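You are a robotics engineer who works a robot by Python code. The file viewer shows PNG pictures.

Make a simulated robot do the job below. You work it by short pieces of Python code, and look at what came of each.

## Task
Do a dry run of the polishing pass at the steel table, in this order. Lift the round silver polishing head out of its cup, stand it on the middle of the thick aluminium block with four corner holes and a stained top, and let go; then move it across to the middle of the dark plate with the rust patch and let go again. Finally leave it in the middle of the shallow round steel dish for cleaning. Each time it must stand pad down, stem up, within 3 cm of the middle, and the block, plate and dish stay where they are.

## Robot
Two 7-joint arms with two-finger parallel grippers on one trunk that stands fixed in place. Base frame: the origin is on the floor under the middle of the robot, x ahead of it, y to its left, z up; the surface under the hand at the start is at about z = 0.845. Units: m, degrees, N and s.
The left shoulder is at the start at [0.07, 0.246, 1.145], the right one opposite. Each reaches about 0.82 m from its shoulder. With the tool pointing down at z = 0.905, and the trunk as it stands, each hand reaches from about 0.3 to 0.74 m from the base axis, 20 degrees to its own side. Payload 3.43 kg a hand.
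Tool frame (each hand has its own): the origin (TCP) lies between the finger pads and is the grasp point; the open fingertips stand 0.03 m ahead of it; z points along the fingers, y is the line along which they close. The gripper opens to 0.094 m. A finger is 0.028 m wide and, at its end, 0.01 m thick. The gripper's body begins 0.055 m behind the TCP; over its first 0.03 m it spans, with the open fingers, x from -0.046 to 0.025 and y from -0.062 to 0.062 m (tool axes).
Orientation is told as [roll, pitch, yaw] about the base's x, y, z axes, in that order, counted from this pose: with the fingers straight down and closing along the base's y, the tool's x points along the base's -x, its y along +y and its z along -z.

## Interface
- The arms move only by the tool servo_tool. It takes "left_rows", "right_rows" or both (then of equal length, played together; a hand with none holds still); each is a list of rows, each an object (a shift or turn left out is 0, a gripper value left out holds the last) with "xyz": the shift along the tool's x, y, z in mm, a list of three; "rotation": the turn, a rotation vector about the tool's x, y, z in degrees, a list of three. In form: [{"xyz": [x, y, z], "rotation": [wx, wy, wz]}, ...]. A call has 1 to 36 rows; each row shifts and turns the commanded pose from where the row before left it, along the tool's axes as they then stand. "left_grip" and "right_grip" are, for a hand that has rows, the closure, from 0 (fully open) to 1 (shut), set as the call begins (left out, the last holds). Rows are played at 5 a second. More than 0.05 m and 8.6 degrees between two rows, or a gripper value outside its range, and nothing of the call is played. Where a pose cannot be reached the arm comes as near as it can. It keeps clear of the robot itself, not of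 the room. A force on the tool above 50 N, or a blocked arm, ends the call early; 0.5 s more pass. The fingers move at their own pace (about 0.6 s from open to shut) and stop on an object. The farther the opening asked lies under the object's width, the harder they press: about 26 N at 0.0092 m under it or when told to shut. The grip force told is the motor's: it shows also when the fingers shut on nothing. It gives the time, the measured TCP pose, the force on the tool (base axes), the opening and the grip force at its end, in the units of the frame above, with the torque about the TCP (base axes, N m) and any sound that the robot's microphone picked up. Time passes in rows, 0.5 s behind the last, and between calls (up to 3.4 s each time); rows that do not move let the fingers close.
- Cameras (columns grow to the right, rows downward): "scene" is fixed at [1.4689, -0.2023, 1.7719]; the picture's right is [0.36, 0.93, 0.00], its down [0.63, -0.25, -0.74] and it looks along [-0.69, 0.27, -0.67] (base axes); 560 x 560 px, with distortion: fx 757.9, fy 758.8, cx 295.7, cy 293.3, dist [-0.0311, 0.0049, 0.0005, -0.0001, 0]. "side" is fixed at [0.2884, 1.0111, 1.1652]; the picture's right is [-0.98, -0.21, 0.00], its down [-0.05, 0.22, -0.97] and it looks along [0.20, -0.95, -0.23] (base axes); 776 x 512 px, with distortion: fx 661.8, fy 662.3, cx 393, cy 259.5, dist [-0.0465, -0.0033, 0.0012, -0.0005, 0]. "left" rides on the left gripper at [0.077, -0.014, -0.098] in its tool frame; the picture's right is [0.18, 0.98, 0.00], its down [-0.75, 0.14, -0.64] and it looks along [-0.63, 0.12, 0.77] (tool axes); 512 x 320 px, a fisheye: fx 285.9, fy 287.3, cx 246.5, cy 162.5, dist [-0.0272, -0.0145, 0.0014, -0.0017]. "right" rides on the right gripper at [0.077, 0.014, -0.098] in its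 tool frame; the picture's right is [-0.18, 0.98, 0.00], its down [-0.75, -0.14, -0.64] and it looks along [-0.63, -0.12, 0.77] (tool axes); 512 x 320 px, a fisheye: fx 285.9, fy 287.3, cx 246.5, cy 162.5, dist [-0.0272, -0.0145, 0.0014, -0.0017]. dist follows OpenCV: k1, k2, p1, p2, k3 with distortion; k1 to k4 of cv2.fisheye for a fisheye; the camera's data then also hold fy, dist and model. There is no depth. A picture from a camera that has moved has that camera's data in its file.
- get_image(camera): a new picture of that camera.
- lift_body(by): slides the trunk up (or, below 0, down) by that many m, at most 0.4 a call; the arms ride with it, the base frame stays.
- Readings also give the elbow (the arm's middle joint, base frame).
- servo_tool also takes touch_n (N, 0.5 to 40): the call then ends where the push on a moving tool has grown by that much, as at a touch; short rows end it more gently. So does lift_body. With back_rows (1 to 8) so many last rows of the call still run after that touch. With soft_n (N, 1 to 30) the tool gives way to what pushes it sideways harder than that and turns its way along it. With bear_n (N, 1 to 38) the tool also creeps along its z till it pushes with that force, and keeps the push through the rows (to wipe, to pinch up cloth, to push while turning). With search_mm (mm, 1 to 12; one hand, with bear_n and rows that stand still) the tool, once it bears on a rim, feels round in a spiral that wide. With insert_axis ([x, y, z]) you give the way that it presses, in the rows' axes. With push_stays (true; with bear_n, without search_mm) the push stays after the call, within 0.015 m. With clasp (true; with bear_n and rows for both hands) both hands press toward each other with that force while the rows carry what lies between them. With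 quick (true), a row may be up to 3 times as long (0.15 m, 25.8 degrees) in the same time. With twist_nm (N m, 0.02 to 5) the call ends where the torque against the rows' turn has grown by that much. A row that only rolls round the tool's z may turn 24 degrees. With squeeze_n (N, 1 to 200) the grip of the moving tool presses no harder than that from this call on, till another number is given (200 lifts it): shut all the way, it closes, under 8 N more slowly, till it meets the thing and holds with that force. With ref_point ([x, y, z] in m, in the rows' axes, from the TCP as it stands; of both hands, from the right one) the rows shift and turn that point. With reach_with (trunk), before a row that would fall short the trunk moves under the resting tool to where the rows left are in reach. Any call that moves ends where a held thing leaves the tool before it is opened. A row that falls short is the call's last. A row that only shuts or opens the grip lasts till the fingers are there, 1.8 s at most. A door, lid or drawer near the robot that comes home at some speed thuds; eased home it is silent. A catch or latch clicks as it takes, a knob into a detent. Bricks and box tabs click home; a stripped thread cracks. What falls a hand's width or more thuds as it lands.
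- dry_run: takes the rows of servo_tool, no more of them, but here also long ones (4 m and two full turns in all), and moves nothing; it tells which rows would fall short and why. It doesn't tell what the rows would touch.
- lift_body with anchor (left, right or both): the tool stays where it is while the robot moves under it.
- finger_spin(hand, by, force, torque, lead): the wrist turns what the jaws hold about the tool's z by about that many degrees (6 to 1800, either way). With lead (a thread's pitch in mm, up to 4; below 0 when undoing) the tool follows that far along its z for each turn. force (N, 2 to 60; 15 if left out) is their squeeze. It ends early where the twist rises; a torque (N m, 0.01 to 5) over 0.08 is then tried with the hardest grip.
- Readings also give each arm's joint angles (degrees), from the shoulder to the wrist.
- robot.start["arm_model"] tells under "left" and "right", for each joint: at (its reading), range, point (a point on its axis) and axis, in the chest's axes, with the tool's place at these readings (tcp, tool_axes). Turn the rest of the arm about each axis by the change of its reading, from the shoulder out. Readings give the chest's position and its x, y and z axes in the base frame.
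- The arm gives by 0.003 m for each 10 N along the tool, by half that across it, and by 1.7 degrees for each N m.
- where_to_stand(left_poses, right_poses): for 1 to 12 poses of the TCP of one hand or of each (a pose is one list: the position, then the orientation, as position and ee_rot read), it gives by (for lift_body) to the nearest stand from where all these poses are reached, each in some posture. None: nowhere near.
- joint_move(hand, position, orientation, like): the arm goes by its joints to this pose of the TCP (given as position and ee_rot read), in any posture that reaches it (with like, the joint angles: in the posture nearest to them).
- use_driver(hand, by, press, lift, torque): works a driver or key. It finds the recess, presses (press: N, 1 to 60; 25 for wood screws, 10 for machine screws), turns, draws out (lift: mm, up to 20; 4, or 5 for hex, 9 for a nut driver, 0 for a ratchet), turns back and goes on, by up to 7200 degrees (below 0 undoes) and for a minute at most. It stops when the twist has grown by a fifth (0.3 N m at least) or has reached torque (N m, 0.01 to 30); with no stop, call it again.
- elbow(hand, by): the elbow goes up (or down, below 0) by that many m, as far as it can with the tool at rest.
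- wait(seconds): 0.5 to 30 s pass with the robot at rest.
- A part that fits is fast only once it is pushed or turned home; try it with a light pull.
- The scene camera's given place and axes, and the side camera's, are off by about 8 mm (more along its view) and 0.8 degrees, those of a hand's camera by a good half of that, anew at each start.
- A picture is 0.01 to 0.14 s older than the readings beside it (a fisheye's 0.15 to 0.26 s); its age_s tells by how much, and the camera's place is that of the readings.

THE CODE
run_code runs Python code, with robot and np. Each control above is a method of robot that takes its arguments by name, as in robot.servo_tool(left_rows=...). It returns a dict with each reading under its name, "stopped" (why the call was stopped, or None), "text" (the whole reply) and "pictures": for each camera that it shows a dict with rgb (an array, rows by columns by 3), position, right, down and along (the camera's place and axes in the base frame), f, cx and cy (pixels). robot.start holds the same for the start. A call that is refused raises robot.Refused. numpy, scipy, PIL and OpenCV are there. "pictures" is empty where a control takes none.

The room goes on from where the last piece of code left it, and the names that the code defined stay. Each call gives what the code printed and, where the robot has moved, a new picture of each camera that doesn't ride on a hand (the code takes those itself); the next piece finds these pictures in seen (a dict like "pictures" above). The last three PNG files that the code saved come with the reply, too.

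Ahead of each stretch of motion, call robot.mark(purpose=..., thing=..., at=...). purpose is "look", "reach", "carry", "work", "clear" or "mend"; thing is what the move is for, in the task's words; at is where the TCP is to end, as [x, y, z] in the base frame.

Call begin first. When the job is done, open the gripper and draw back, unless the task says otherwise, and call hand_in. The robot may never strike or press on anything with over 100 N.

Request:
begin()

```text
The code runs in /workdir/runs/start0.
t: 0.0
left_position: [0.5164, 0.2773, 1.0795]
left_ee_rot: [-0.1, 0.0, 0.1]
left_force: [-0.1, 0.5, 0.8]
left_torque: [0.0, 0.03, -0.01]
left_finger_gap: 0.094
left_grip_force: 0.1
left_joint angles: [157.6, 5.1, -0.9, 95.3, 15.4, -73.2, 19.9]
left_elbow: [0.2045, 0.2698, 1.4015]
right_position: [0.5933, -0.0989, 1.1284]
right_ee_rot: [0.0, 0.0, -0.1]
right_force: [0.4, -0.5, -0.3]
right_torque: [0.03, 0.01, 0.04]
right_finger_gap: 0.0941
right_grip_force: 0.1
right_joint angles: [139.6, -4.4, 21.1, 60.4, 18.7, -96.2, 49.9]
right_elbow: [0.2793, -0.2131, 1.3463]
trunk travel left (down, up): [-0.725, 0.115]
chest position: [0.0007, 0.0001, 1.145]
chest axes: [[1.0, 0.0, -0.0002], [0.0, 1.0, -0.0001], [0.0002, 0.0001, 1.0]]
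at 0 s; pictures: scene, side
```

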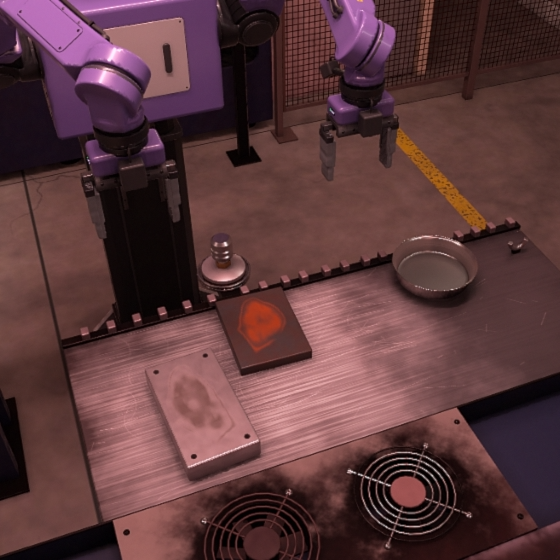

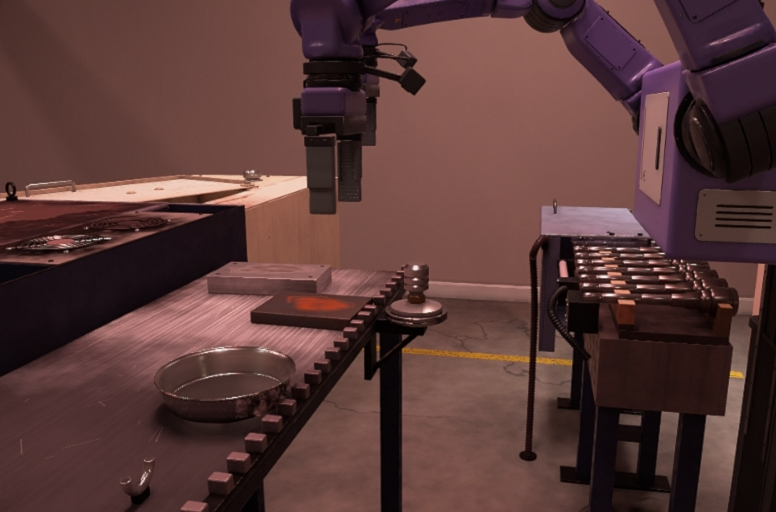

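```python
import cv2, json
from PIL import Image
print(robot.start.keys())
for k,v in robot.start.items():
    if k not in ('pictures','text'): print(k, v)
P = {}
for c in ['scene','side','left','right']:
    r = robot.get_image(camera=c)
    p = r['pictures'][c]
    P[c]=p
    print(c, {k:v for k,v in p.items() if k!='rgb'})
    Image.fromarray(p['rgb']).save(f'{c}0.png')
def crop(p, box, s, name):
    im = Image.fromarray(p['rgb'] if isinstance(p,dict) else p).crop(box)
    im = im.resize((im.width*s, im.height*s), Image.BICUBIC)
    im.save(name)
crop(P['left'],(0,0,512,320),2,'l.png')
crop(P['right'],(0,0,512,320),2,'r.png')
crop(P['scene'],(130,210,330,490),4,'s.png')
```

```text
dict_keys(['stopped', 'text', 't', 'left_position', 'left_ee_rot', 'left_force', 'left_torque', 'left_finger_gap', 'left_grip_force', 'left_joint angles', 'left_elbow', 'right_position', 'right_ee_rot', 'right_force', 'right_torque', 'right_finger_gap', 'right_grip_force', 'right_joint angles', 'right_elbow', 'trunk travel left (down, up)', 'chest position', 'chest axes', 'pictures', 'arm_model'])
stopped None
t 0.0
left_position [0.5164, 0.2773, 1.0795]
left_ee_rot [-0.1, 0.0, 0.1]
left_force [-0.1, 0.5, 0.8]
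left_torque [0.0, 0.03, -0.01]
left_finger_gap 0.094
left_grip_force 0.1
left_joint angles [157.6, 5.1, -0.9, 95.3, 15.4, -73.2, 19.9]
left_elbow [0.2045, 0.2698, 1.4015]
right_position [0.5933, -0.0989, 1.1284]
right_ee_rot [0.0, 0.0, -0.1]
right_force [0.4, -0.5, -0.3]
right_torque [0.03, 0.01, 0.04]
right_finger_gap 0.0941
right_grip_force 0.1
right_joint angles [139.6, -4.4, 21.1, 60.4, 18.7, -96.2, 49.9]
right_elbow [0.2793, -0.2131, 1.3463]
trunk travel left (down, up) [-0.725, 0.115]
chest position [0.0007, 0.0001, 1.145]
chest axes [[1.0, 0.0, -0.0002], [0.0, 1.0, -0.0001], [0.0002, 0.0001, 1.0]]
arm_model {'left': {'at': [157.59, 5.11, -0.88, 95.31, 15.43, -73.24, 19.94], 'range': [[-66.0, 170.0], [-23.0, 147.0], [-147.0, 147.0], [2.0, 144.0], [-164.0, 164.0], [-164.0, 164.0], [-172.0, 172.0]], 'point': [[0.0698, 0.177, 0.0001], [0.0698, 0.2462, 0.0001], [0.1028, 0.2539, 0.0801], [0.2071, 0.2724, 0.2554], [0.3156, 0.2759, 0.2317], [0.5168, 0.2775, 0.1257], [0.5168, 0.2775, 0.0707]], 'axis': [[0.0, -1.0, -0.0001], [-0.9245, 0.0, 0.3811], [-0.3796, -0.089, -0.9209], [-0.0482, 0.9959, -0.0764], [-0.8848, -0.0071, 0.4659], [-0.2955, -0.8141, 0.5], [-0.0005, -0.0001, 1.0]], 'slides': [False, False, False, False, False, False, False], 'tcp': [0.5169, 0.2775, -0.0643], 'tool_axes': [[-1.0, -0.0001, -0.0005], [-0.0001, 1.0, 0.0001], [0.0005, 0.0001, -1.0]]}, 'right': {'at': [139.58, -4.41, 21.06, 60.38, 18.71, -96.21, 49.9], 'range': [[-66.0, 170.0], [-23.0, 147.0], [-147.0, 147.0], [2.0, 144.0], [-164.0, 164.0], [-164.0, 164.0], [-172.0, 172.0]], 'point': [[0.0698, -0.1771, 0.0001], [0.0698, -0.2464, 0.0001], [0.126, -0.2397, 0.066], [0.2775, -0.2135, 0.2013], [0.3827, -0.1794, 0.212], [0.5923, -0.0999, 0.1736], [0.5923, -0.0999, 0.1186]], 'axis': [[0.0, -1.0, -0.0001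], [0.7614, 0.0, -0.6483], [0.6463, 0.0768, 0.7592], [-0.3201, 0.9304, 0.1784], [0.9216, 0.3495, -0.1689], [0.6625, -0.5576, -0.5001], [0.0001, 0.0001, -1.0]], 'slides': [False, False, False, False, False, False, False], 'tcp': [0.5923, -0.0999, -0.0164], 'tool_axes': [[-1.0, -0.0002, -0.0001], [-0.0002, 1.0, 0.0001], [0.0001, 0.0001, -1.0]]}}
scene {'position': array([ 1.4689, -0.2023,  1.7719]), 'right': array([0.3648, 0.9311, 0.    ]), 'down': array([ 0.6271, -0.2457, -0.7392]), 'along': array([-0.6883,  0.2697, -0.6735]), 'f': 757.9, 'cx': 295.7, 'cy': 293.3, 'fy': 758.8, 'dist': array([-0.0311,  0.0049,  0.0005, -0.0001,  0.    ]), 'model': 'radial', 'age_s': 0.109}
side {'position': array([0.2884, 1.0111, 1.1652]), 'right': array([-0.9776, -0.2105,  0.    ]), 'down': array([-0.0477,  0.2214, -0.974 ]), 'along': array([ 0.205 , -0.9522, -0.2264]), 'f': 661.8, 'cx': 393.0, 'cy': 259.5, 'fy': 662.3, 'dist': array([-0.0465, -0.0033,  0.0012, -0.0005,  0.    ]), 'model': 'radial', 'age_s': 0.12}
left {'position': array([0.4406, 0.2636, 1.1781]), 'right': array([-0.1848,  0.9828,  0.0014]), 'down': array([0.7538, 0.1408, 0.6418]), 'along': array([ 0.6306,  0.1196, -0.7668]), 'f': 285.9, 'cx': 246.5, 'cy': 162.5, 'fy': 287.3, 'dist': array([-0.0272, -0.0145,  0.0014, -0.0017]), 'model': 'fisheye', 'age_s': 0.189}
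right {'position': array([ 0.5148, -0.0851,  1.2252]), 'right': array([1.840e-01, 9.829e-01, 9.000e-04]), 'down': array([ 0.7527, -0.1415,  0.643 ]), 'along': array([ 0.6321, -0.1177, -0.7659]), 'f': 285.9, 'cx': 246.5, 'cy': 162.5, 'fy': 287.3, 'dist': array([-0.0272, -0.0145,  0.0014, -0.0017]), 'model': 'fisheye', 'age_s': 0.185}
at 0 s; pictures: l.png, r.png, s.png
```

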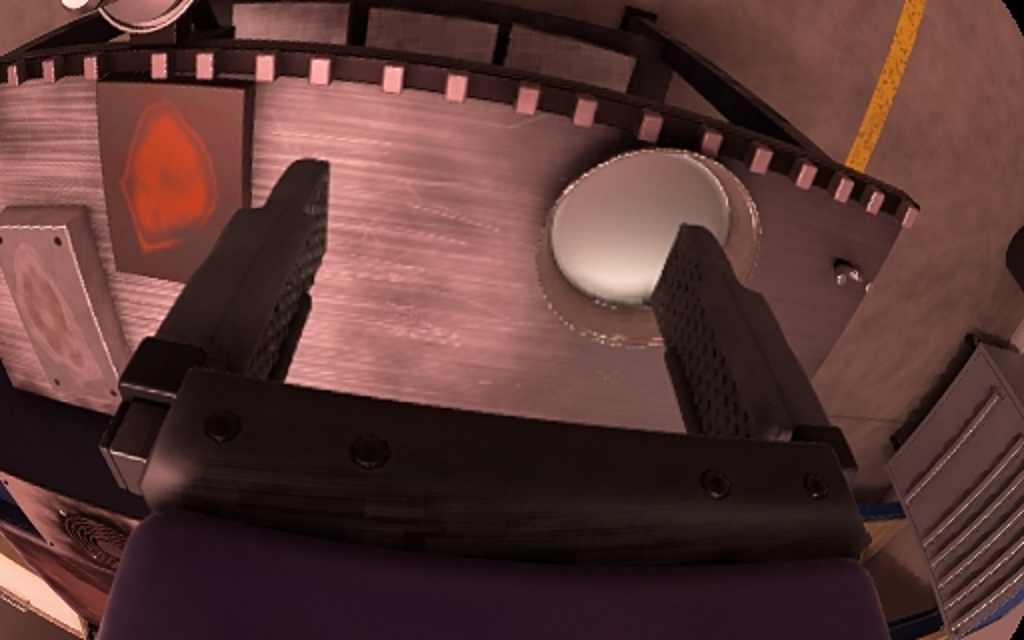

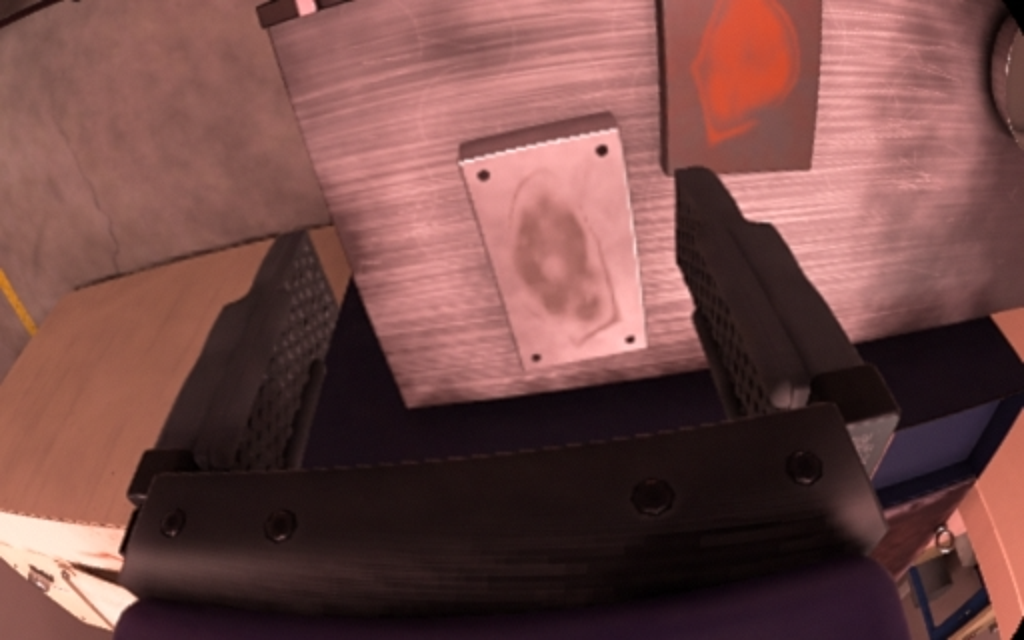

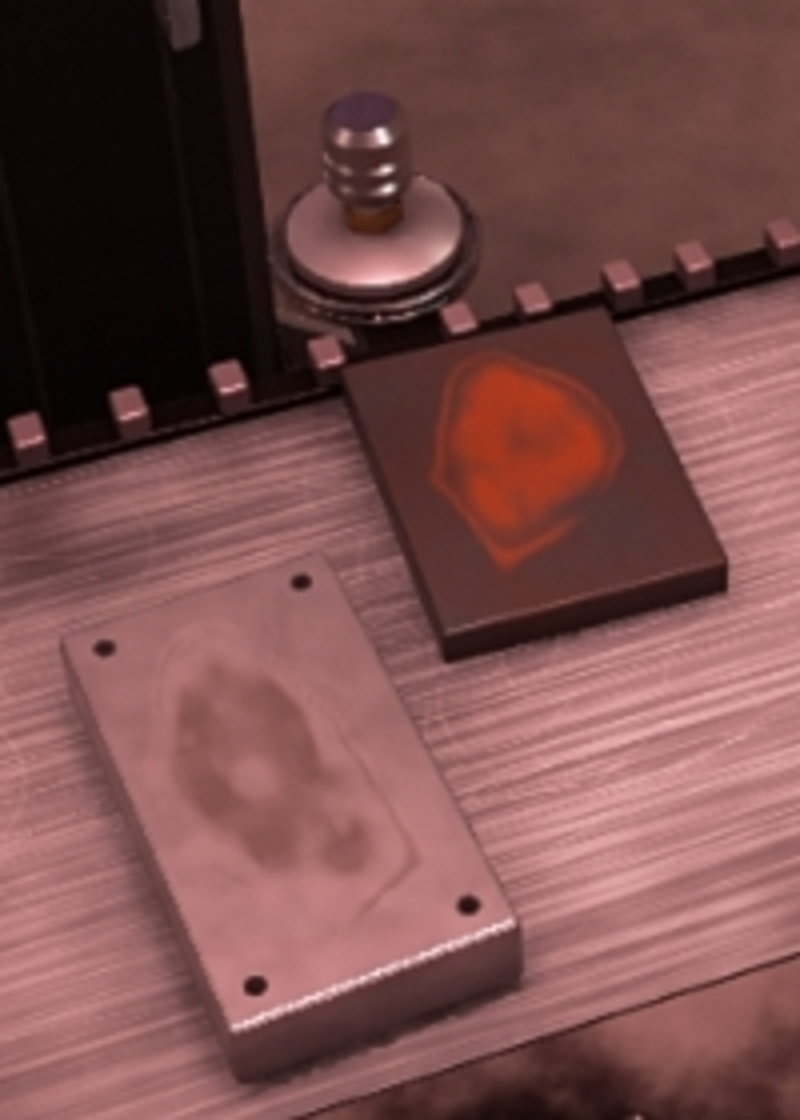

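```python
crop(P['side'],(350,240,470,350),8,'a.png')
crop(P['side'],(140,240,400,440),4,'b.png')
crop(P['scene'],(380,210,540,320),6,'c.png')
```

```text
at 0 s; pictures: a.png, b.png, c.png
```

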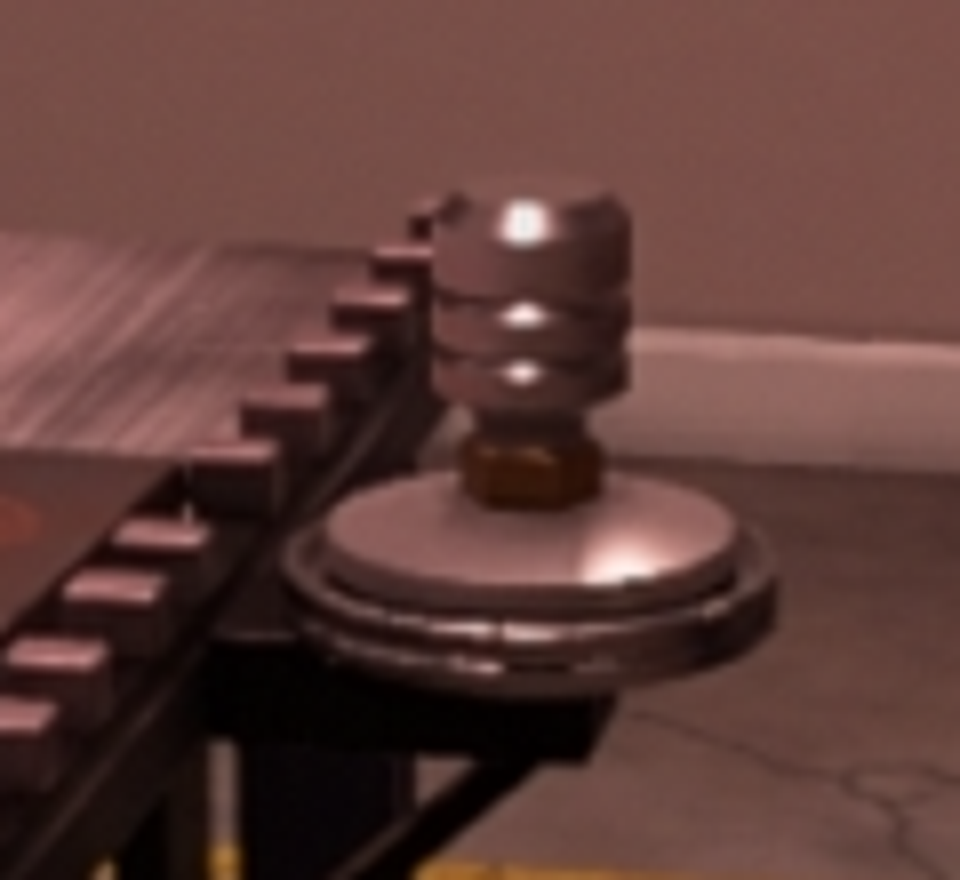

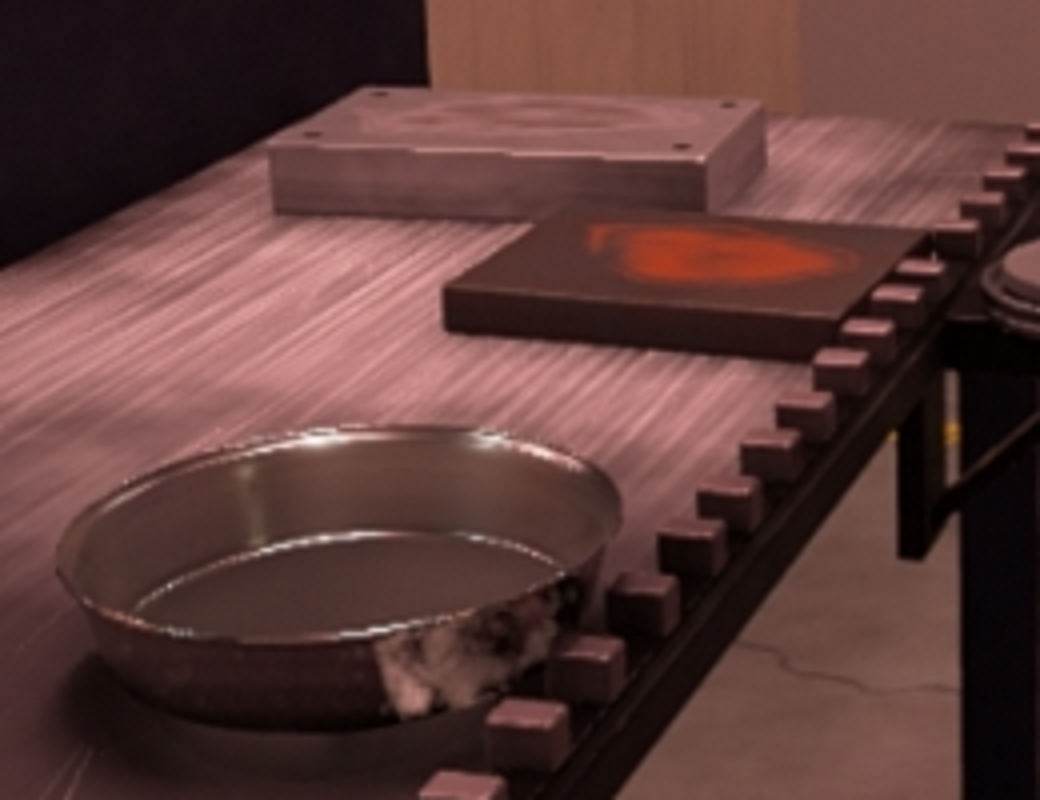

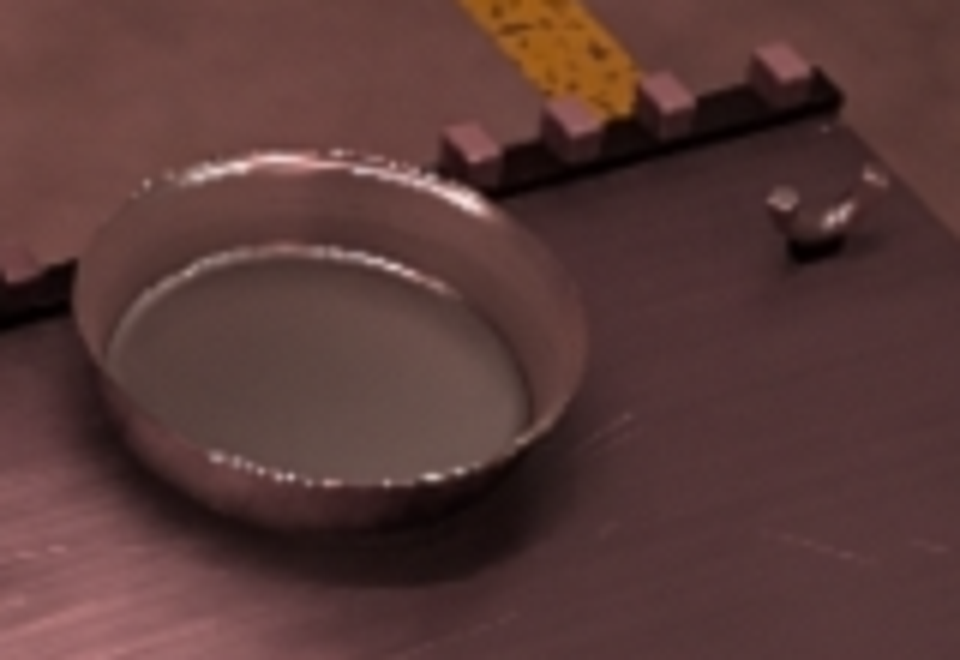

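```python
def ray(p,u,v):
    K=np.array([[p['f'],0,p['cx']],[0,p['fy'],p['cy']],[0,0,1]])
    pt=np.array([[[u,v]]],float)
    if p['model']=='fisheye':
        x,y=cv2.fisheye.undistortPoints(pt,K,np.array(p['dist'],float))[0,0]
    else:
        x,y=cv2.undistortPoints(pt,K,np.array(p['dist'],float))[0,0]
    d=p['right']*x+p['down']*y+p['along']
    return np.array(p['position']),d/np.linalg.norm(d)
def proj(p,X):
    X=np.atleast_2d(X)-p['position']
    c=np.stack([X@p['right'],X@p['down'],X@p['along']],1)
    K=np.array([[p['f'],0,p['cx']],[0,p['fy'],p['cy']],[0,0,1]])
    if p['model']=='fisheye':
        o,_=cv2.fisheye.projectPoints(c[None],np.zeros(3),np.zeros(3),K,np.array(p['dist'],float))
    else:
        o,_=cv2.projectPoints(c,np.zeros(3),np.zeros(3),K,np.array(p['dist'],float))
    return o.reshape(-1,2)
def tri(rays):
    A=np.zeros((3,3));b=np.zeros(3)
    for o,d in rays:
        M=np.eye(3)-np.outer(d,d);A+=M;b+=M@o
    X=np.linalg.solve(A,b)
    return X.round(4),[round(float(np.linalg.norm(np.cross(X-o,d))),4) for o,d in rays]
def onz(r,z):
    o,d=r; return (o+d*(z-o[2])/d[2]).round(4)
def uv(x,y,box,s): return (box[0]+(x+.5)/s-.5, box[1]+(y+.5)/s-.5)
S=lambda x,y: ray(P['scene'],*uv(x,y,(130,210),4))
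Sc=lambda x,y: ray(P['scene'],*uv(x,y,(380,210),6))
A=lambda x,y: ray(P['side'],*uv(x,y,(350,240),8))
B=lambda x,y: ray(P['side'],*uv(x,y,(140,240),4))
L=lambda x,y: ray(P['left'],*uv(x,y,(0,0),2))
R=lambda x,y: ray(P['right'],*uv(x,y,(0,0),2))
print('holes')
H=[]
for s,b,r,l in [((104,648),(727,104),(483,175),None),((301,581),(682,146),(601,150),(58,241)),((468,905),(312,134),(630,340),(113,398)),((255,986),(380,93),(536,357),(57,383))]:
    rs=[S(*s),B(*b),R(*r)]+([L(*l)] if l else [])
    print(tri(rs), tri(rs[:2]), tri([rs[0],rs[2]]), tri([rs[1],rs[2]]))
    H.append(tri(rs)[0])
print(np.mean(H,0))
print('plate')
for rs in [[S(343,371),B(930,231),L(97,82)],[S(607,307),B(838,322),L(245,86)],[S(726,556),B(444,289),R(811,168)],[S(444,631),B(560,207),R(668,173),L(115,270)]]:
    print(tri(rs), tri(rs[:2]))
print('head top',tri([S(364,110),A(534,187)]))
print('head disc',tri([S(375,232),A(532,528)]))
print('dish rim', tri([Sc(330,318),B(338,533)]))
print('block bottom', tri([S(521,980),B(273,212)]), 'plate bottom', tri([S(726,590),B(444,330)]))
```

```text
holes
(array([ 0.6637, -0.1178,  0.8866]), [0.0078, 0.0079, 0.0051]) (array([ 0.6596, -0.1148,  0.8842]), [0.0069, 0.0069]) (array([ 0.6635, -0.1189,  0.898 ]), [0.0005, 0.0005]) (array([ 0.6698, -0.1218,  0.8784]), [0.0023, 0.0023])
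(array([ 0.6594, -0.0364,  0.8852]), [0.0102, 0.0053, 0.0078, 0.0068]) (array([ 0.6533, -0.0334,  0.8849]), [0.0064, 0.0064]) (array([ 0.6585, -0.0411,  0.8989]), [0.0031, 0.0031]) (array([ 0.6643, -0.0424,  0.8789]), [0.0025, 0.0025])
(array([ 0.828 , -0.0256,  0.8848]), [0.0062, 0.006, 0.0064, 0.0055]) (array([ 0.8221, -0.022 ,  0.8818]), [0.0037, 0.0037]) (array([ 0.8256, -0.029 ,  0.8915]), [0.0034, 0.0034]) (array([ 0.8328, -0.0312,  0.879 ]), [0.0028, 0.0028])
(array([ 0.8325, -0.1047,  0.8832]), [0.006, 0.0044, 0.0055, 0.0057]) (array([ 0.8281, -0.1033,  0.8813]), [0.0039, 0.0039]) (array([ 0.8302, -0.1075,  0.8902]), [0.0016, 0.0016]) (array([ 0.8373, -0.1102,  0.8788]), [0.0025, 0.0025])
[ 0.7459   -0.071125  0.88495 ]
plate
(array([0.5342, 0.0225, 0.8727]), [0.0104, 0.0062, 0.0068]) (array([0.5299, 0.021 , 0.8715]), [0.0077, 0.0077])
(array([0.5373, 0.1402, 0.8742]), [0.0086, 0.0083, 0.0045]) (array([0.5333, 0.1423, 0.8722]), [0.0078, 0.0078])
(array([0.6953, 0.1274, 0.8711]), [0.0102, 0.0073, 0.008]) (array([0.6883, 0.1353, 0.8701]), [0.006, 0.006])
(array([0.6921, 0.0112, 0.8702]), [0.0102, 0.0077, 0.0063, 0.0028]) (array([0.6882, 0.0157, 0.8701]), [0.0082, 0.0082])
head top (array([0.4507, 0.0603, 0.943 ]), [0.0095, 0.0095])
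head disc (array([0.4513, 0.0603, 0.8752]), [0.0081, 0.0081])
dish rim (array([0.5936, 0.4132, 0.895 ]), [0.0054, 0.0054])
block bottom (array([ 0.8365, -0.0084,  0.8489]), [0.0031, 0.0031]) plate bottom (array([0.6903, 0.1342, 0.8531]), [0.0053, 0.0053])
at 0 s; pictures: none, as the robot has not moved
```

```python
crop(P['scene'],(70,140,210,250),7,'a.png')
crop(P['scene'],(300,90,420,200),8,'b.png')
crop(P['side'],(280,90,400,230),7,'c.png')
from scipy.spatial.transform import Rotation as Rot
R0=np.diag([-1.,1,-1])
def Rtool(e): return Rot.from_euler('xyz',e,degrees=True).as_matrix()@R0
for h in ['left','right']:
    p=np.array(robot.start[h+'_position']);Rm=Rtool(robot.start[h+'_ee_rot'])
    for sy in (-1,1):
        X=p+Rm@np.array([0,sy*0.052,0.03])
        print(h,sy,X,proj(P['scene'],X),proj(P['side'],X))
```

```text
left -1 [0.51649085 0.2252478  1.0495908 ] [[326.20733205 191.76982613]] [[346.64384056 201.27278822]]
left 1 [0.51630933 0.32924748 1.04940929] [[382.49190585 179.01368651]] [[320.41010107 214.56556749]]
right -1 [ 0.59320924 -0.15089992  1.0984    ] [[103.76084608 248.09766892]] [[363.21008014 144.1039229 ]]
right 1 [ 0.59339076 -0.04690008  1.0984    ] [[175.25392978 231.62720724]] [[347.0584389  147.59810264]]
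at 0 s; pictures: a.png, b.png, c.png
```

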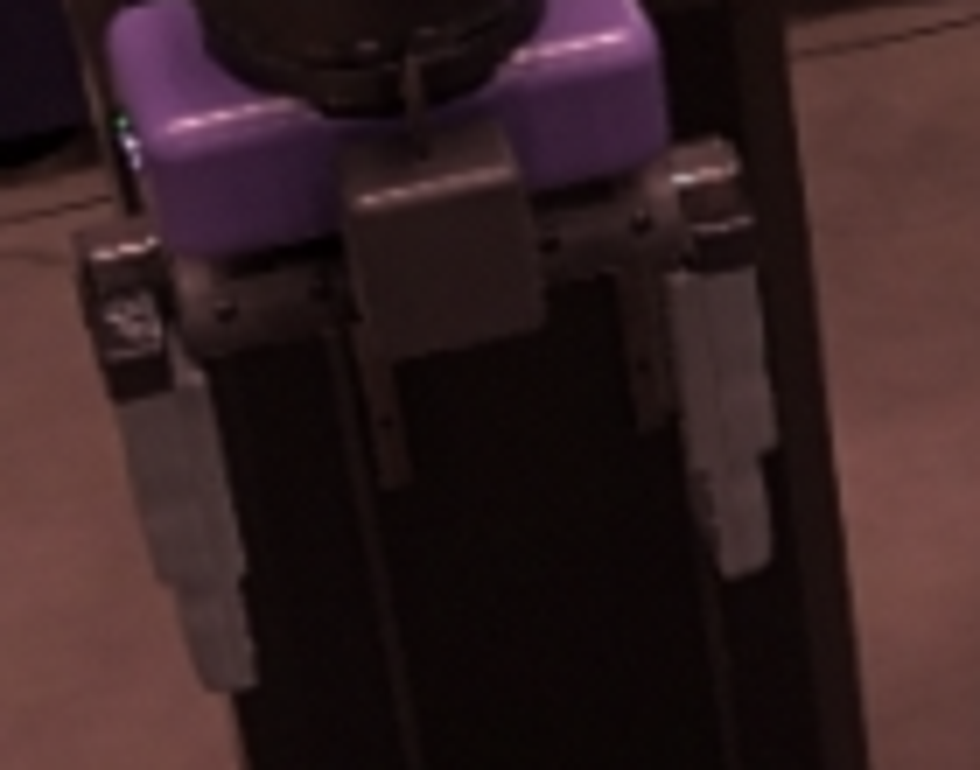

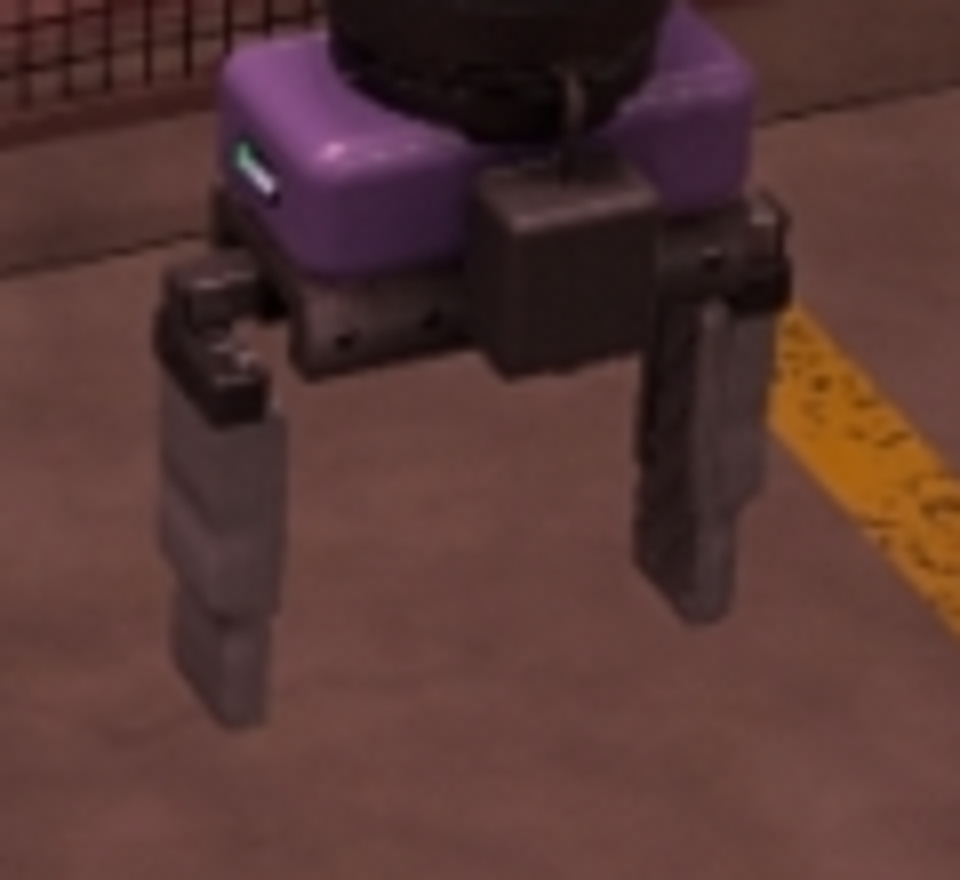

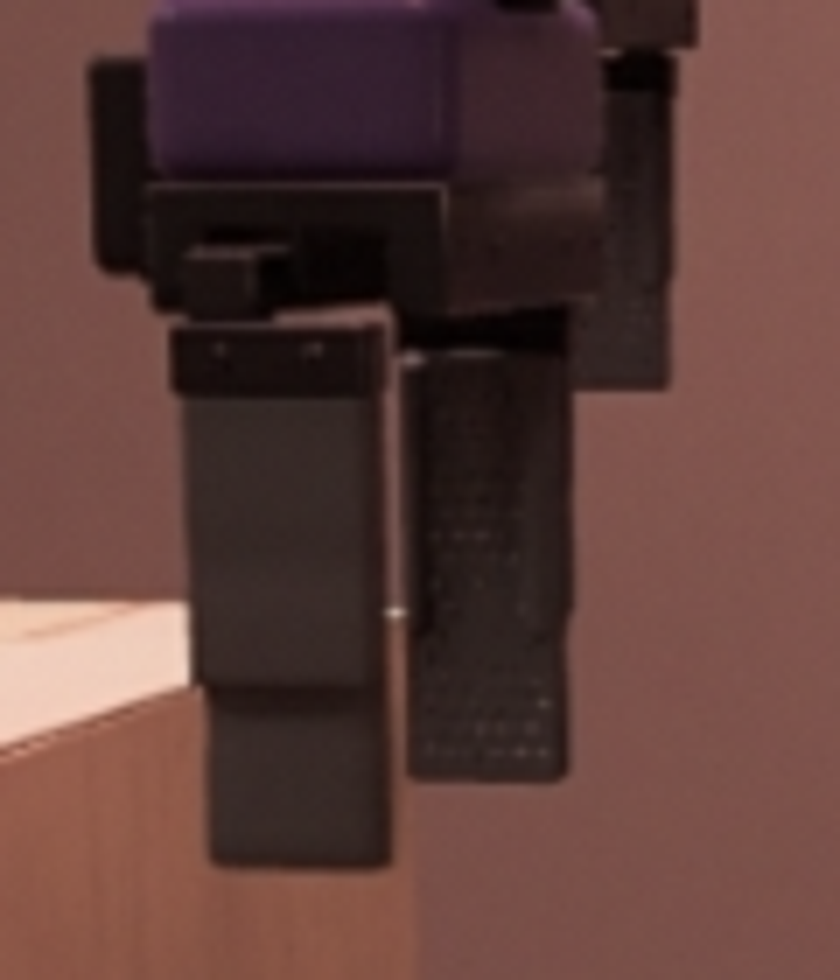

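```python
from scipy.optimize import least_squares
us=lambda x,y: uv(x,y,(130,210),4); usc=lambda x,y: uv(x,y,(380,210),6)
ua=lambda x,y: uv(x,y,(350,240),8); ub=lambda x,y: uv(x,y,(140,240),4); uh=lambda x,y: uv(x,y,(0,0),2)
def toolpt(h,t): return np.array(robot.start[h+'_position'])+Rtool(robot.start[h+'_ee_rot'])@np.array(t)
known=[('scene',toolpt('right',[-.013,-.052,.03]),uv(231,690,(70,140),7),1),
('scene',toolpt('right',[-.013,.052,.03]),uv(748,575,(70,140),7),1),
('scene',toolpt('left',[-.013,-.052,.03]),uv(243,727,(300,90),8),1),
('scene',toolpt('left',[-.013,.052,.03]),uv(708,622,(300,90),8),1),
('side',toolpt('left',[0,.056,.03]),uv(300,868,(280,90),7),1),
('side',toolpt('left',[0,-.047,.03]),uv(488,780,(280,90),7),1),
('side',toolpt('right',[0.014,-.047,.03]),uv(670,389,(280,90),7),1),
('left',toolpt('left',[0.014,-.052,.03]),uh(313,160),3),
('left',toolpt('left',[0.014,.052,.03]),uh(695,226),3),
('right',toolpt('right',[0.014,-.052,.03]),uh(293,233),3),
('right',toolpt('right',[0.014,.052,.03]),uh(692,168),3)]
pts={
'h1':{'scene':us(104,648),'side':ub(727,104),'right':uh(483,175)},
'h2':{'scene':us(301,581),'side':ub(682,146),'right':uh(601,150),'left':uh(58,241)},
'h3':{'scene':us(468,905),'side':ub(312,134),'right':uh(630,340),'left':uh(113,398)},
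'h4':{'scene':us(255,986),'side':ub(380,93),'right':uh(536,357),'left':uh(57,383)},
'p1':{'scene':us(343,371),'side':ub(930,231),'left':uh(97,82)},
'p2':{'scene':us(607,307),'side':ub(838,322),'left':uh(245,86)},
'p3':{'scene':us(726,556),'side':ub(444,289),'right':uh(811,168)},
'p4':{'scene':us(444,631),'side':ub(560,207),'right':uh(668,173),'left':uh(115,270)},
'top':{'scene':us(364,110),'side':ua(534,187)},
'disc':{'scene':us(375,232),'side':ua(532,528)},
'bb':{'scene':us(521,980),'side':ub(273,212)},
'pb':{'scene':us(726,590),'side':ub(444,330)},
}
cams=['scene','side','left','right']
def adj(p,q):
    Rm=Rot.from_rotvec(q[3:]).as_matrix()
    o=dict(p); o['position']=p['position']+q[:3]
    for k in('right','down','along'): o[k]=Rm@p[k]
    return o
names=list(pts)
X0=np.array([tri([ray(P[c],*u) for c,u in pts[n].items()])[0] for n in names])
def res(x):
    r=[]; C={}
    for i,c in enumerate(cams):
        q=x[6*i:6*i+6]; C[c]=adj(P[c],q); s=1 if i<2 else .6
        r+=list(q[:3]/(0.007*s))+list(q[3:]/(np.radians(.6)*s))
    for c,X,u,s in known: r+=list((proj(C[c],X)[0]-u)/s)
    XX=x[24:].reshape(-1,3)
    for n,X in zip(names,XX):
        for c,u in pts[n].items(): r+=list((proj(C[c],X)[0]-u)/0.7)
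    r+=list((XX[:4,2]-XX[:4,2].mean())/.001)+list((XX[4:8,2]-XX[4:8,2].mean())/.001)
    return np.array(r)
sol=least_squares(res,np.r_[np.zeros(24),X0.ravel()],loss='soft_l1',x_scale=0.01)
print(sol.cost, np.round(res(sol.x),1))
Q={c:sol.x[6*i:6*i+6] for i,c in enumerate(cams)}
C={c:adj(P[c],Q[c]) for c in cams}
for c in cams: print(c,Q[c][:3].round(4),np.degrees(Q[c][3:]).round(2))
XX=dict(zip(names,sol.x[24:].reshape(-1,3)))
for n in names: print(n,XX[n].round(4))
block=np.mean([XX[f'h{i}'] for i in (1,2,3,4)],0); plate=np.mean([XX[f'p{i}'] for i in (1,2,3,4)],0)
print(block,plate)
```

```text
16.445567037305683 [-0.5  0.4 -1.7 -0.6 -1.2  0.1 -0.2 -0.  -0.6 -0.4 -0.1  0.7  0.1 -0.6
  0.3 -0.1  0.2  0.1  0.4  0.  -0.3 -0.5 -0.2  0.4  0.8 -0.  -0.2 -0.5
 -0.2  0.1 -1.   0.2  0.   0.4 -0.4  0.1 -1.3 -0.3 -0.7 -0.3  0.4 -0.3
  0.1 -0.  -0.1  0.1  0.2  0.3  0.5  0.1  0.   0.1 -0.1  0.3  0.1  0.4
  0.5 -0.4 -1.1  0.6 -0.2  0.  -0.7 -0.5  0.1  0.   0.3 -2.3 -0.1 -0.2
 -0.2  0.   0.   0.2 -0.2 -0.1  0.4 -0.2 -0.2  0.6 -0.9 -0.1 -0.5 -0.
  0.8 -0.2  0.6  0.9  0.8  0.6  0.1 -0.7 -0.3 -0.7  0.3  0.1  4.7 -0.3
 -0.3  0.8  1.2 -0.   0.1  0.2  0.1 -0.1 -0.4 -0.7 -0.5  0.4 -0.3 -0.2
 -0.4  0.2  0.1  0.1  0.1 -0.1  0.2 -0.   0.2 -0.3 -0.  -0.2  0.2  0. ]
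scene [-0.0034  0.0028 -0.0116] [-0.36 -0.74  0.04]
side [-0.0017 -0.0003 -0.0045] [-0.24 -0.08  0.41]
left [ 0.0005 -0.0026  0.0015] [-0.05  0.09  0.05]
right [ 0.0015  0.0002 -0.0011] [-0.19 -0.06  0.15]
h1 [ 0.6743 -0.1219  0.878 ]
h2 [ 0.6684 -0.0418  0.8778]
h3 [ 0.8386 -0.0304  0.8779]
h4 [ 0.8436 -0.11    0.8775]
p1 [0.5442 0.0125 0.8624]
p2 [0.5474 0.1308 0.8622]
p3 [0.7048 0.1245 0.8626]
p4 [0.7002 0.0062 0.8624]
top [0.4644 0.0514 0.9333]
disc [0.465  0.0508 0.8653]
bb [ 0.8523 -0.0167  0.844 ]
pb [0.7063 0.1232 0.8452]
[ 0.75620611 -0.07601692  0.87779157] [0.62413767 0.0684933  0.86241639]
at 0 s; pictures: none, as the robot has not moved
```

```python
rim={'scene':[usc(*q) for q in [(72,300),(100,228),(150,183),(290,151),(400,163),(500,205),(565,270),(590,345),(565,405),(520,445),(430,480),(330,483),(220,458),(120,385)]],
'side':[ub(*q) for q in [(56,560),(100,497),(200,450),(330,427),(450,427),(560,452),(623,515),(590,570),(480,612),(360,635),(220,640),(110,613)]],
'left':[uh(*q) for q in [(537,255),(555,198),(600,163),(660,148),(720,163),(755,205),(760,240),(620,345),(570,322),(545,290)]]}
def rres(x):
    r=[]
    t=np.linspace(0,2*np.pi,1440)
    Xc=np.stack([x[0]+x[3]*np.cos(t),x[1]+x[3]*np.sin(t),x[2]+0*t],1)
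    for c in rim:
        pp=proj(C[c],Xc)
        for u in rim[c]: r.append(np.min(np.linalg.norm(pp-u,axis=1)))
    return np.array(r)
s=least_squares(rres,[.6,.41,.885,.08],x_scale=.01,diff_step=1e-3,loss='soft_l1'); print(s.x, rres(s.x).round(1))
dish=s.x.copy()
def circ(c,r,z):
    t=np.linspace(0,2*np.pi,90); return np.stack([c[0]+r*np.cos(t),c[1]+r*np.sin(t),z+0*t],1)
def overlay(p,box,s,curves,name):
    im=np.array(Image.fromarray(p['rgb']).crop(box).resize(((box[2]-box[0])*s,(box[3]-box[1])*s),Image.BICUBIC))
    im=(255*(im/255.)**0.7).astype(np.uint8)
    for X in curves:
        pp=(proj(p,X)-box[:2]+.5)*s-.5
        for q in pp: cv2.circle(im,(int(round(q[0])),int(round(q[1]))),1,(0,255,0),-1)
    Image.fromarray(im).save(name)
head=np.array([0.4647,0.0511])
cv=[circ(head,.0185,.928),circ(head,.0185,.897),circ(head,.039,.865),circ(head,.047,.858),circ(dish,dish[3],dish[2]),circ(dish,.066,.848)]
overlay(C['side'],(350,240,470,350),8,cv,'a.png')
overlay(C['scene'],(180,220,490,320),4,cv,'b.png')
overlay(C['left'],(0,0,512,200),3,cv,'c.png')
for h in('left','right'):
  for nm,X in [('head',[*head,.92]),('block',[*block[:2],.95]),('plate',[*plate[:2],.935]),('dish',[*dish[:2],.92])]:
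    for yaw in (-45,0,45):
        print(h,nm,yaw,robot.where_to_stand(**{h+'_poses':[[*map(float,X),0,0,yaw]]})['text'].replace('\n',' '))
```

```text
[0.60891244 0.39658977 0.88519096 0.07480759] [0.2 0.6 0.2 0.2 0.7 1.  0.8 1.3 0.6 0.3 0.3 0.2 0.2 1.6 0.  0.4 1.3 0.9
 0.3 0.8 0.2 1.7 0.2 0.4 0.3 0.5 0.3 2.1 0.6 0.4 0.6 1.2 1.4 0.2 1.3 0.9]
left head -45 by: 0.0
left head 0 by: 0.0
left head 45 by: 0.0
left block -45 by: None
left block 0 by: None
left block 45 by: None
left plate -45 by: 0.0
left plate 0 by: 0.0
left plate 45 by: 0.0
left dish -45 by: 0.0
left dish 0 by: 0.0
left dish 45 by: 0.0
right head -45 by: 0.0
right head 0 by: 0.0
right head 45 by: 0.0
right block -45 by: None
right block 0 by: None
right block 45 by: None
right plate -45 by: None
right plate 0 by: None
right plate 45 by: None
right dish -45 by: None
right dish 0 by: None
right dish 45 by: None
at 0 s; pictures: scene, side, a.png, b.png, c.png
```

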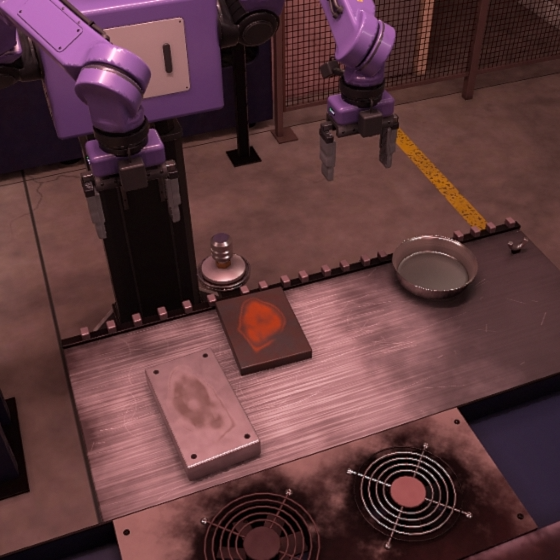

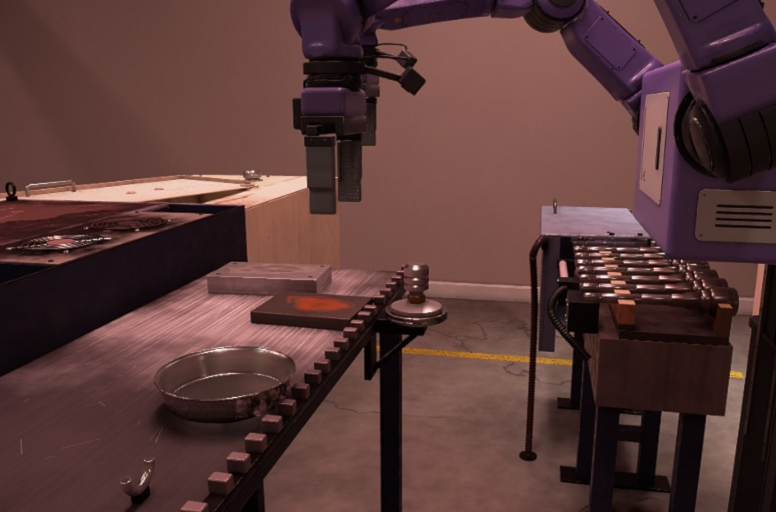

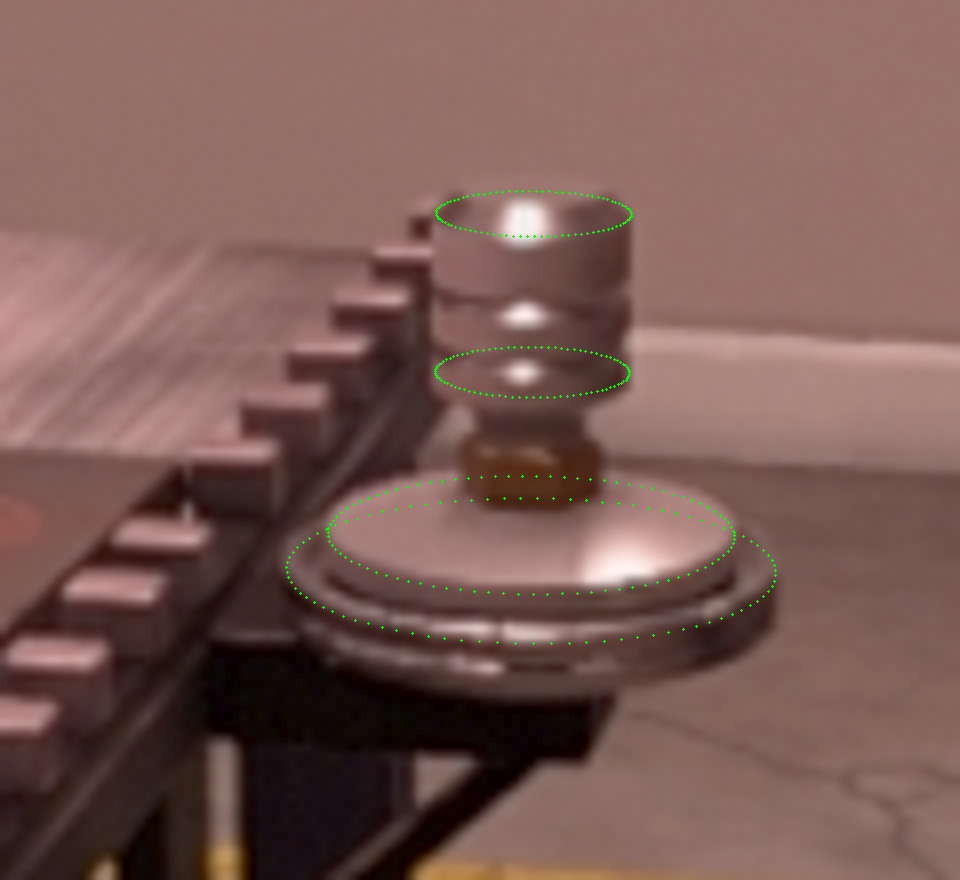

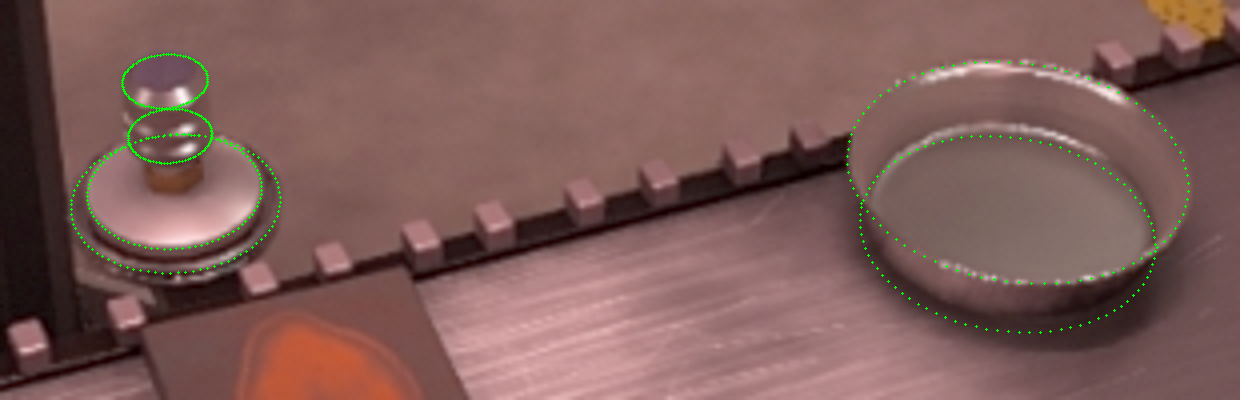

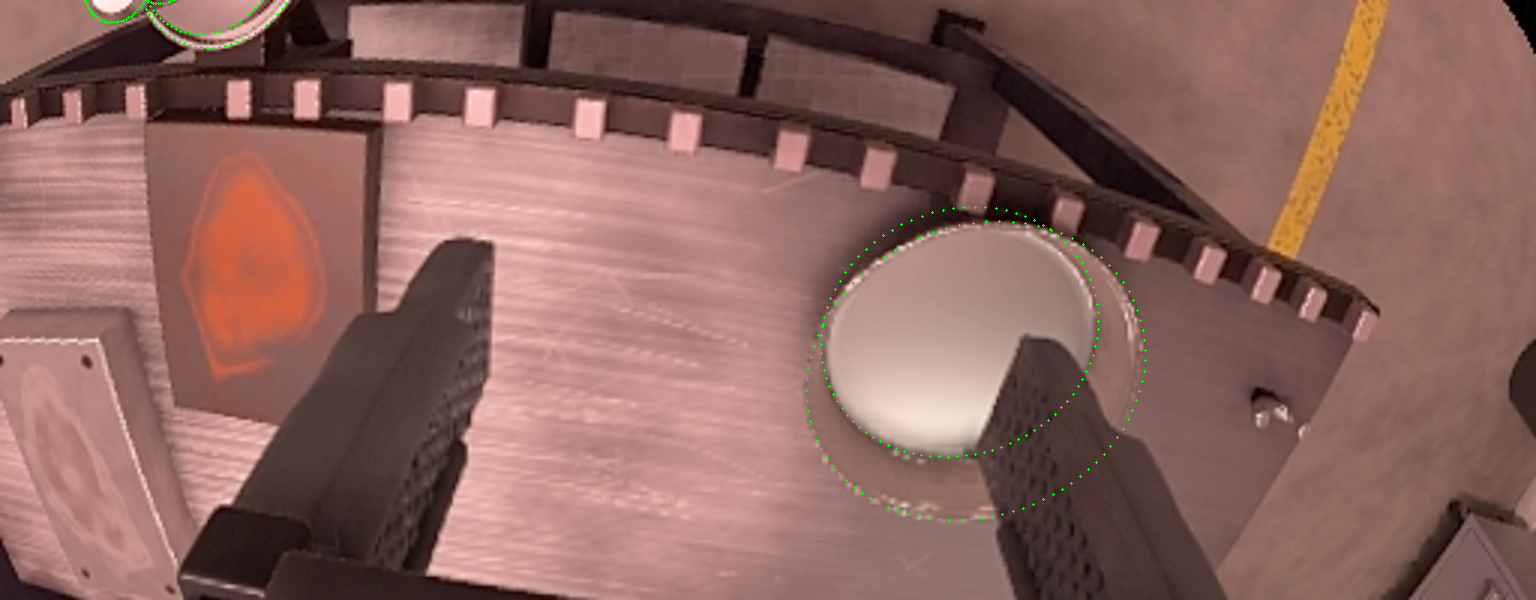

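```python
from scipy.spatial.transform import Slerp
from scipy.interpolate import CubicSpline
def rows_from(p0,Rm0,poses):
    rows=[];p=np.array(p0,float);Rm=Rm0
    for q,Rq in poses:
        d=Rm.T@(np.array(q)-p)*1000; w=Rot.from_matrix(Rm.T@Rq).as_rotvec(degrees=True)
        rows.append({'xyz':[float(v) for v in d],'rotation':[float(v) for v in w]}); p=np.array(q,float);Rm=Rq
    return rows
st=robot.start
p0=np.array(st['right_position']);Rr0=Rtool(st['right_ee_rot'])
for tilt in (32,36,40):
  for yaw in (15,25):
    Rg=Rtool([0,-tilt,yaw]); g=np.array([*head,.915])
    poses=[(g-0.08*Rg[:,2],Rg),(g,Rg),(g+[0,0,.07],Rg),(np.array([*block[:2],.985]),Rg),(np.array([*block[:2],.94]),Rg),(np.array([*plate[:2],.98]),Rg),(np.array([*plate[:2],.925]),Rg)]
    r=robot.dry_run(right_rows=rows_from(p0,Rr0,poses))
    print(tilt,yaw,r['text'])
print(r.keys())
```

```text
32 15 every row is in reach
32 25 every row is in reach
36 15 every row is in reach
36 25 every row is in reach
40 15 every row is in reach
40 25 every row is in reach
dict_keys(['stopped', 'text', 'every row is in reach', 'pictures'])
at 0 s; pictures: scene, side
```

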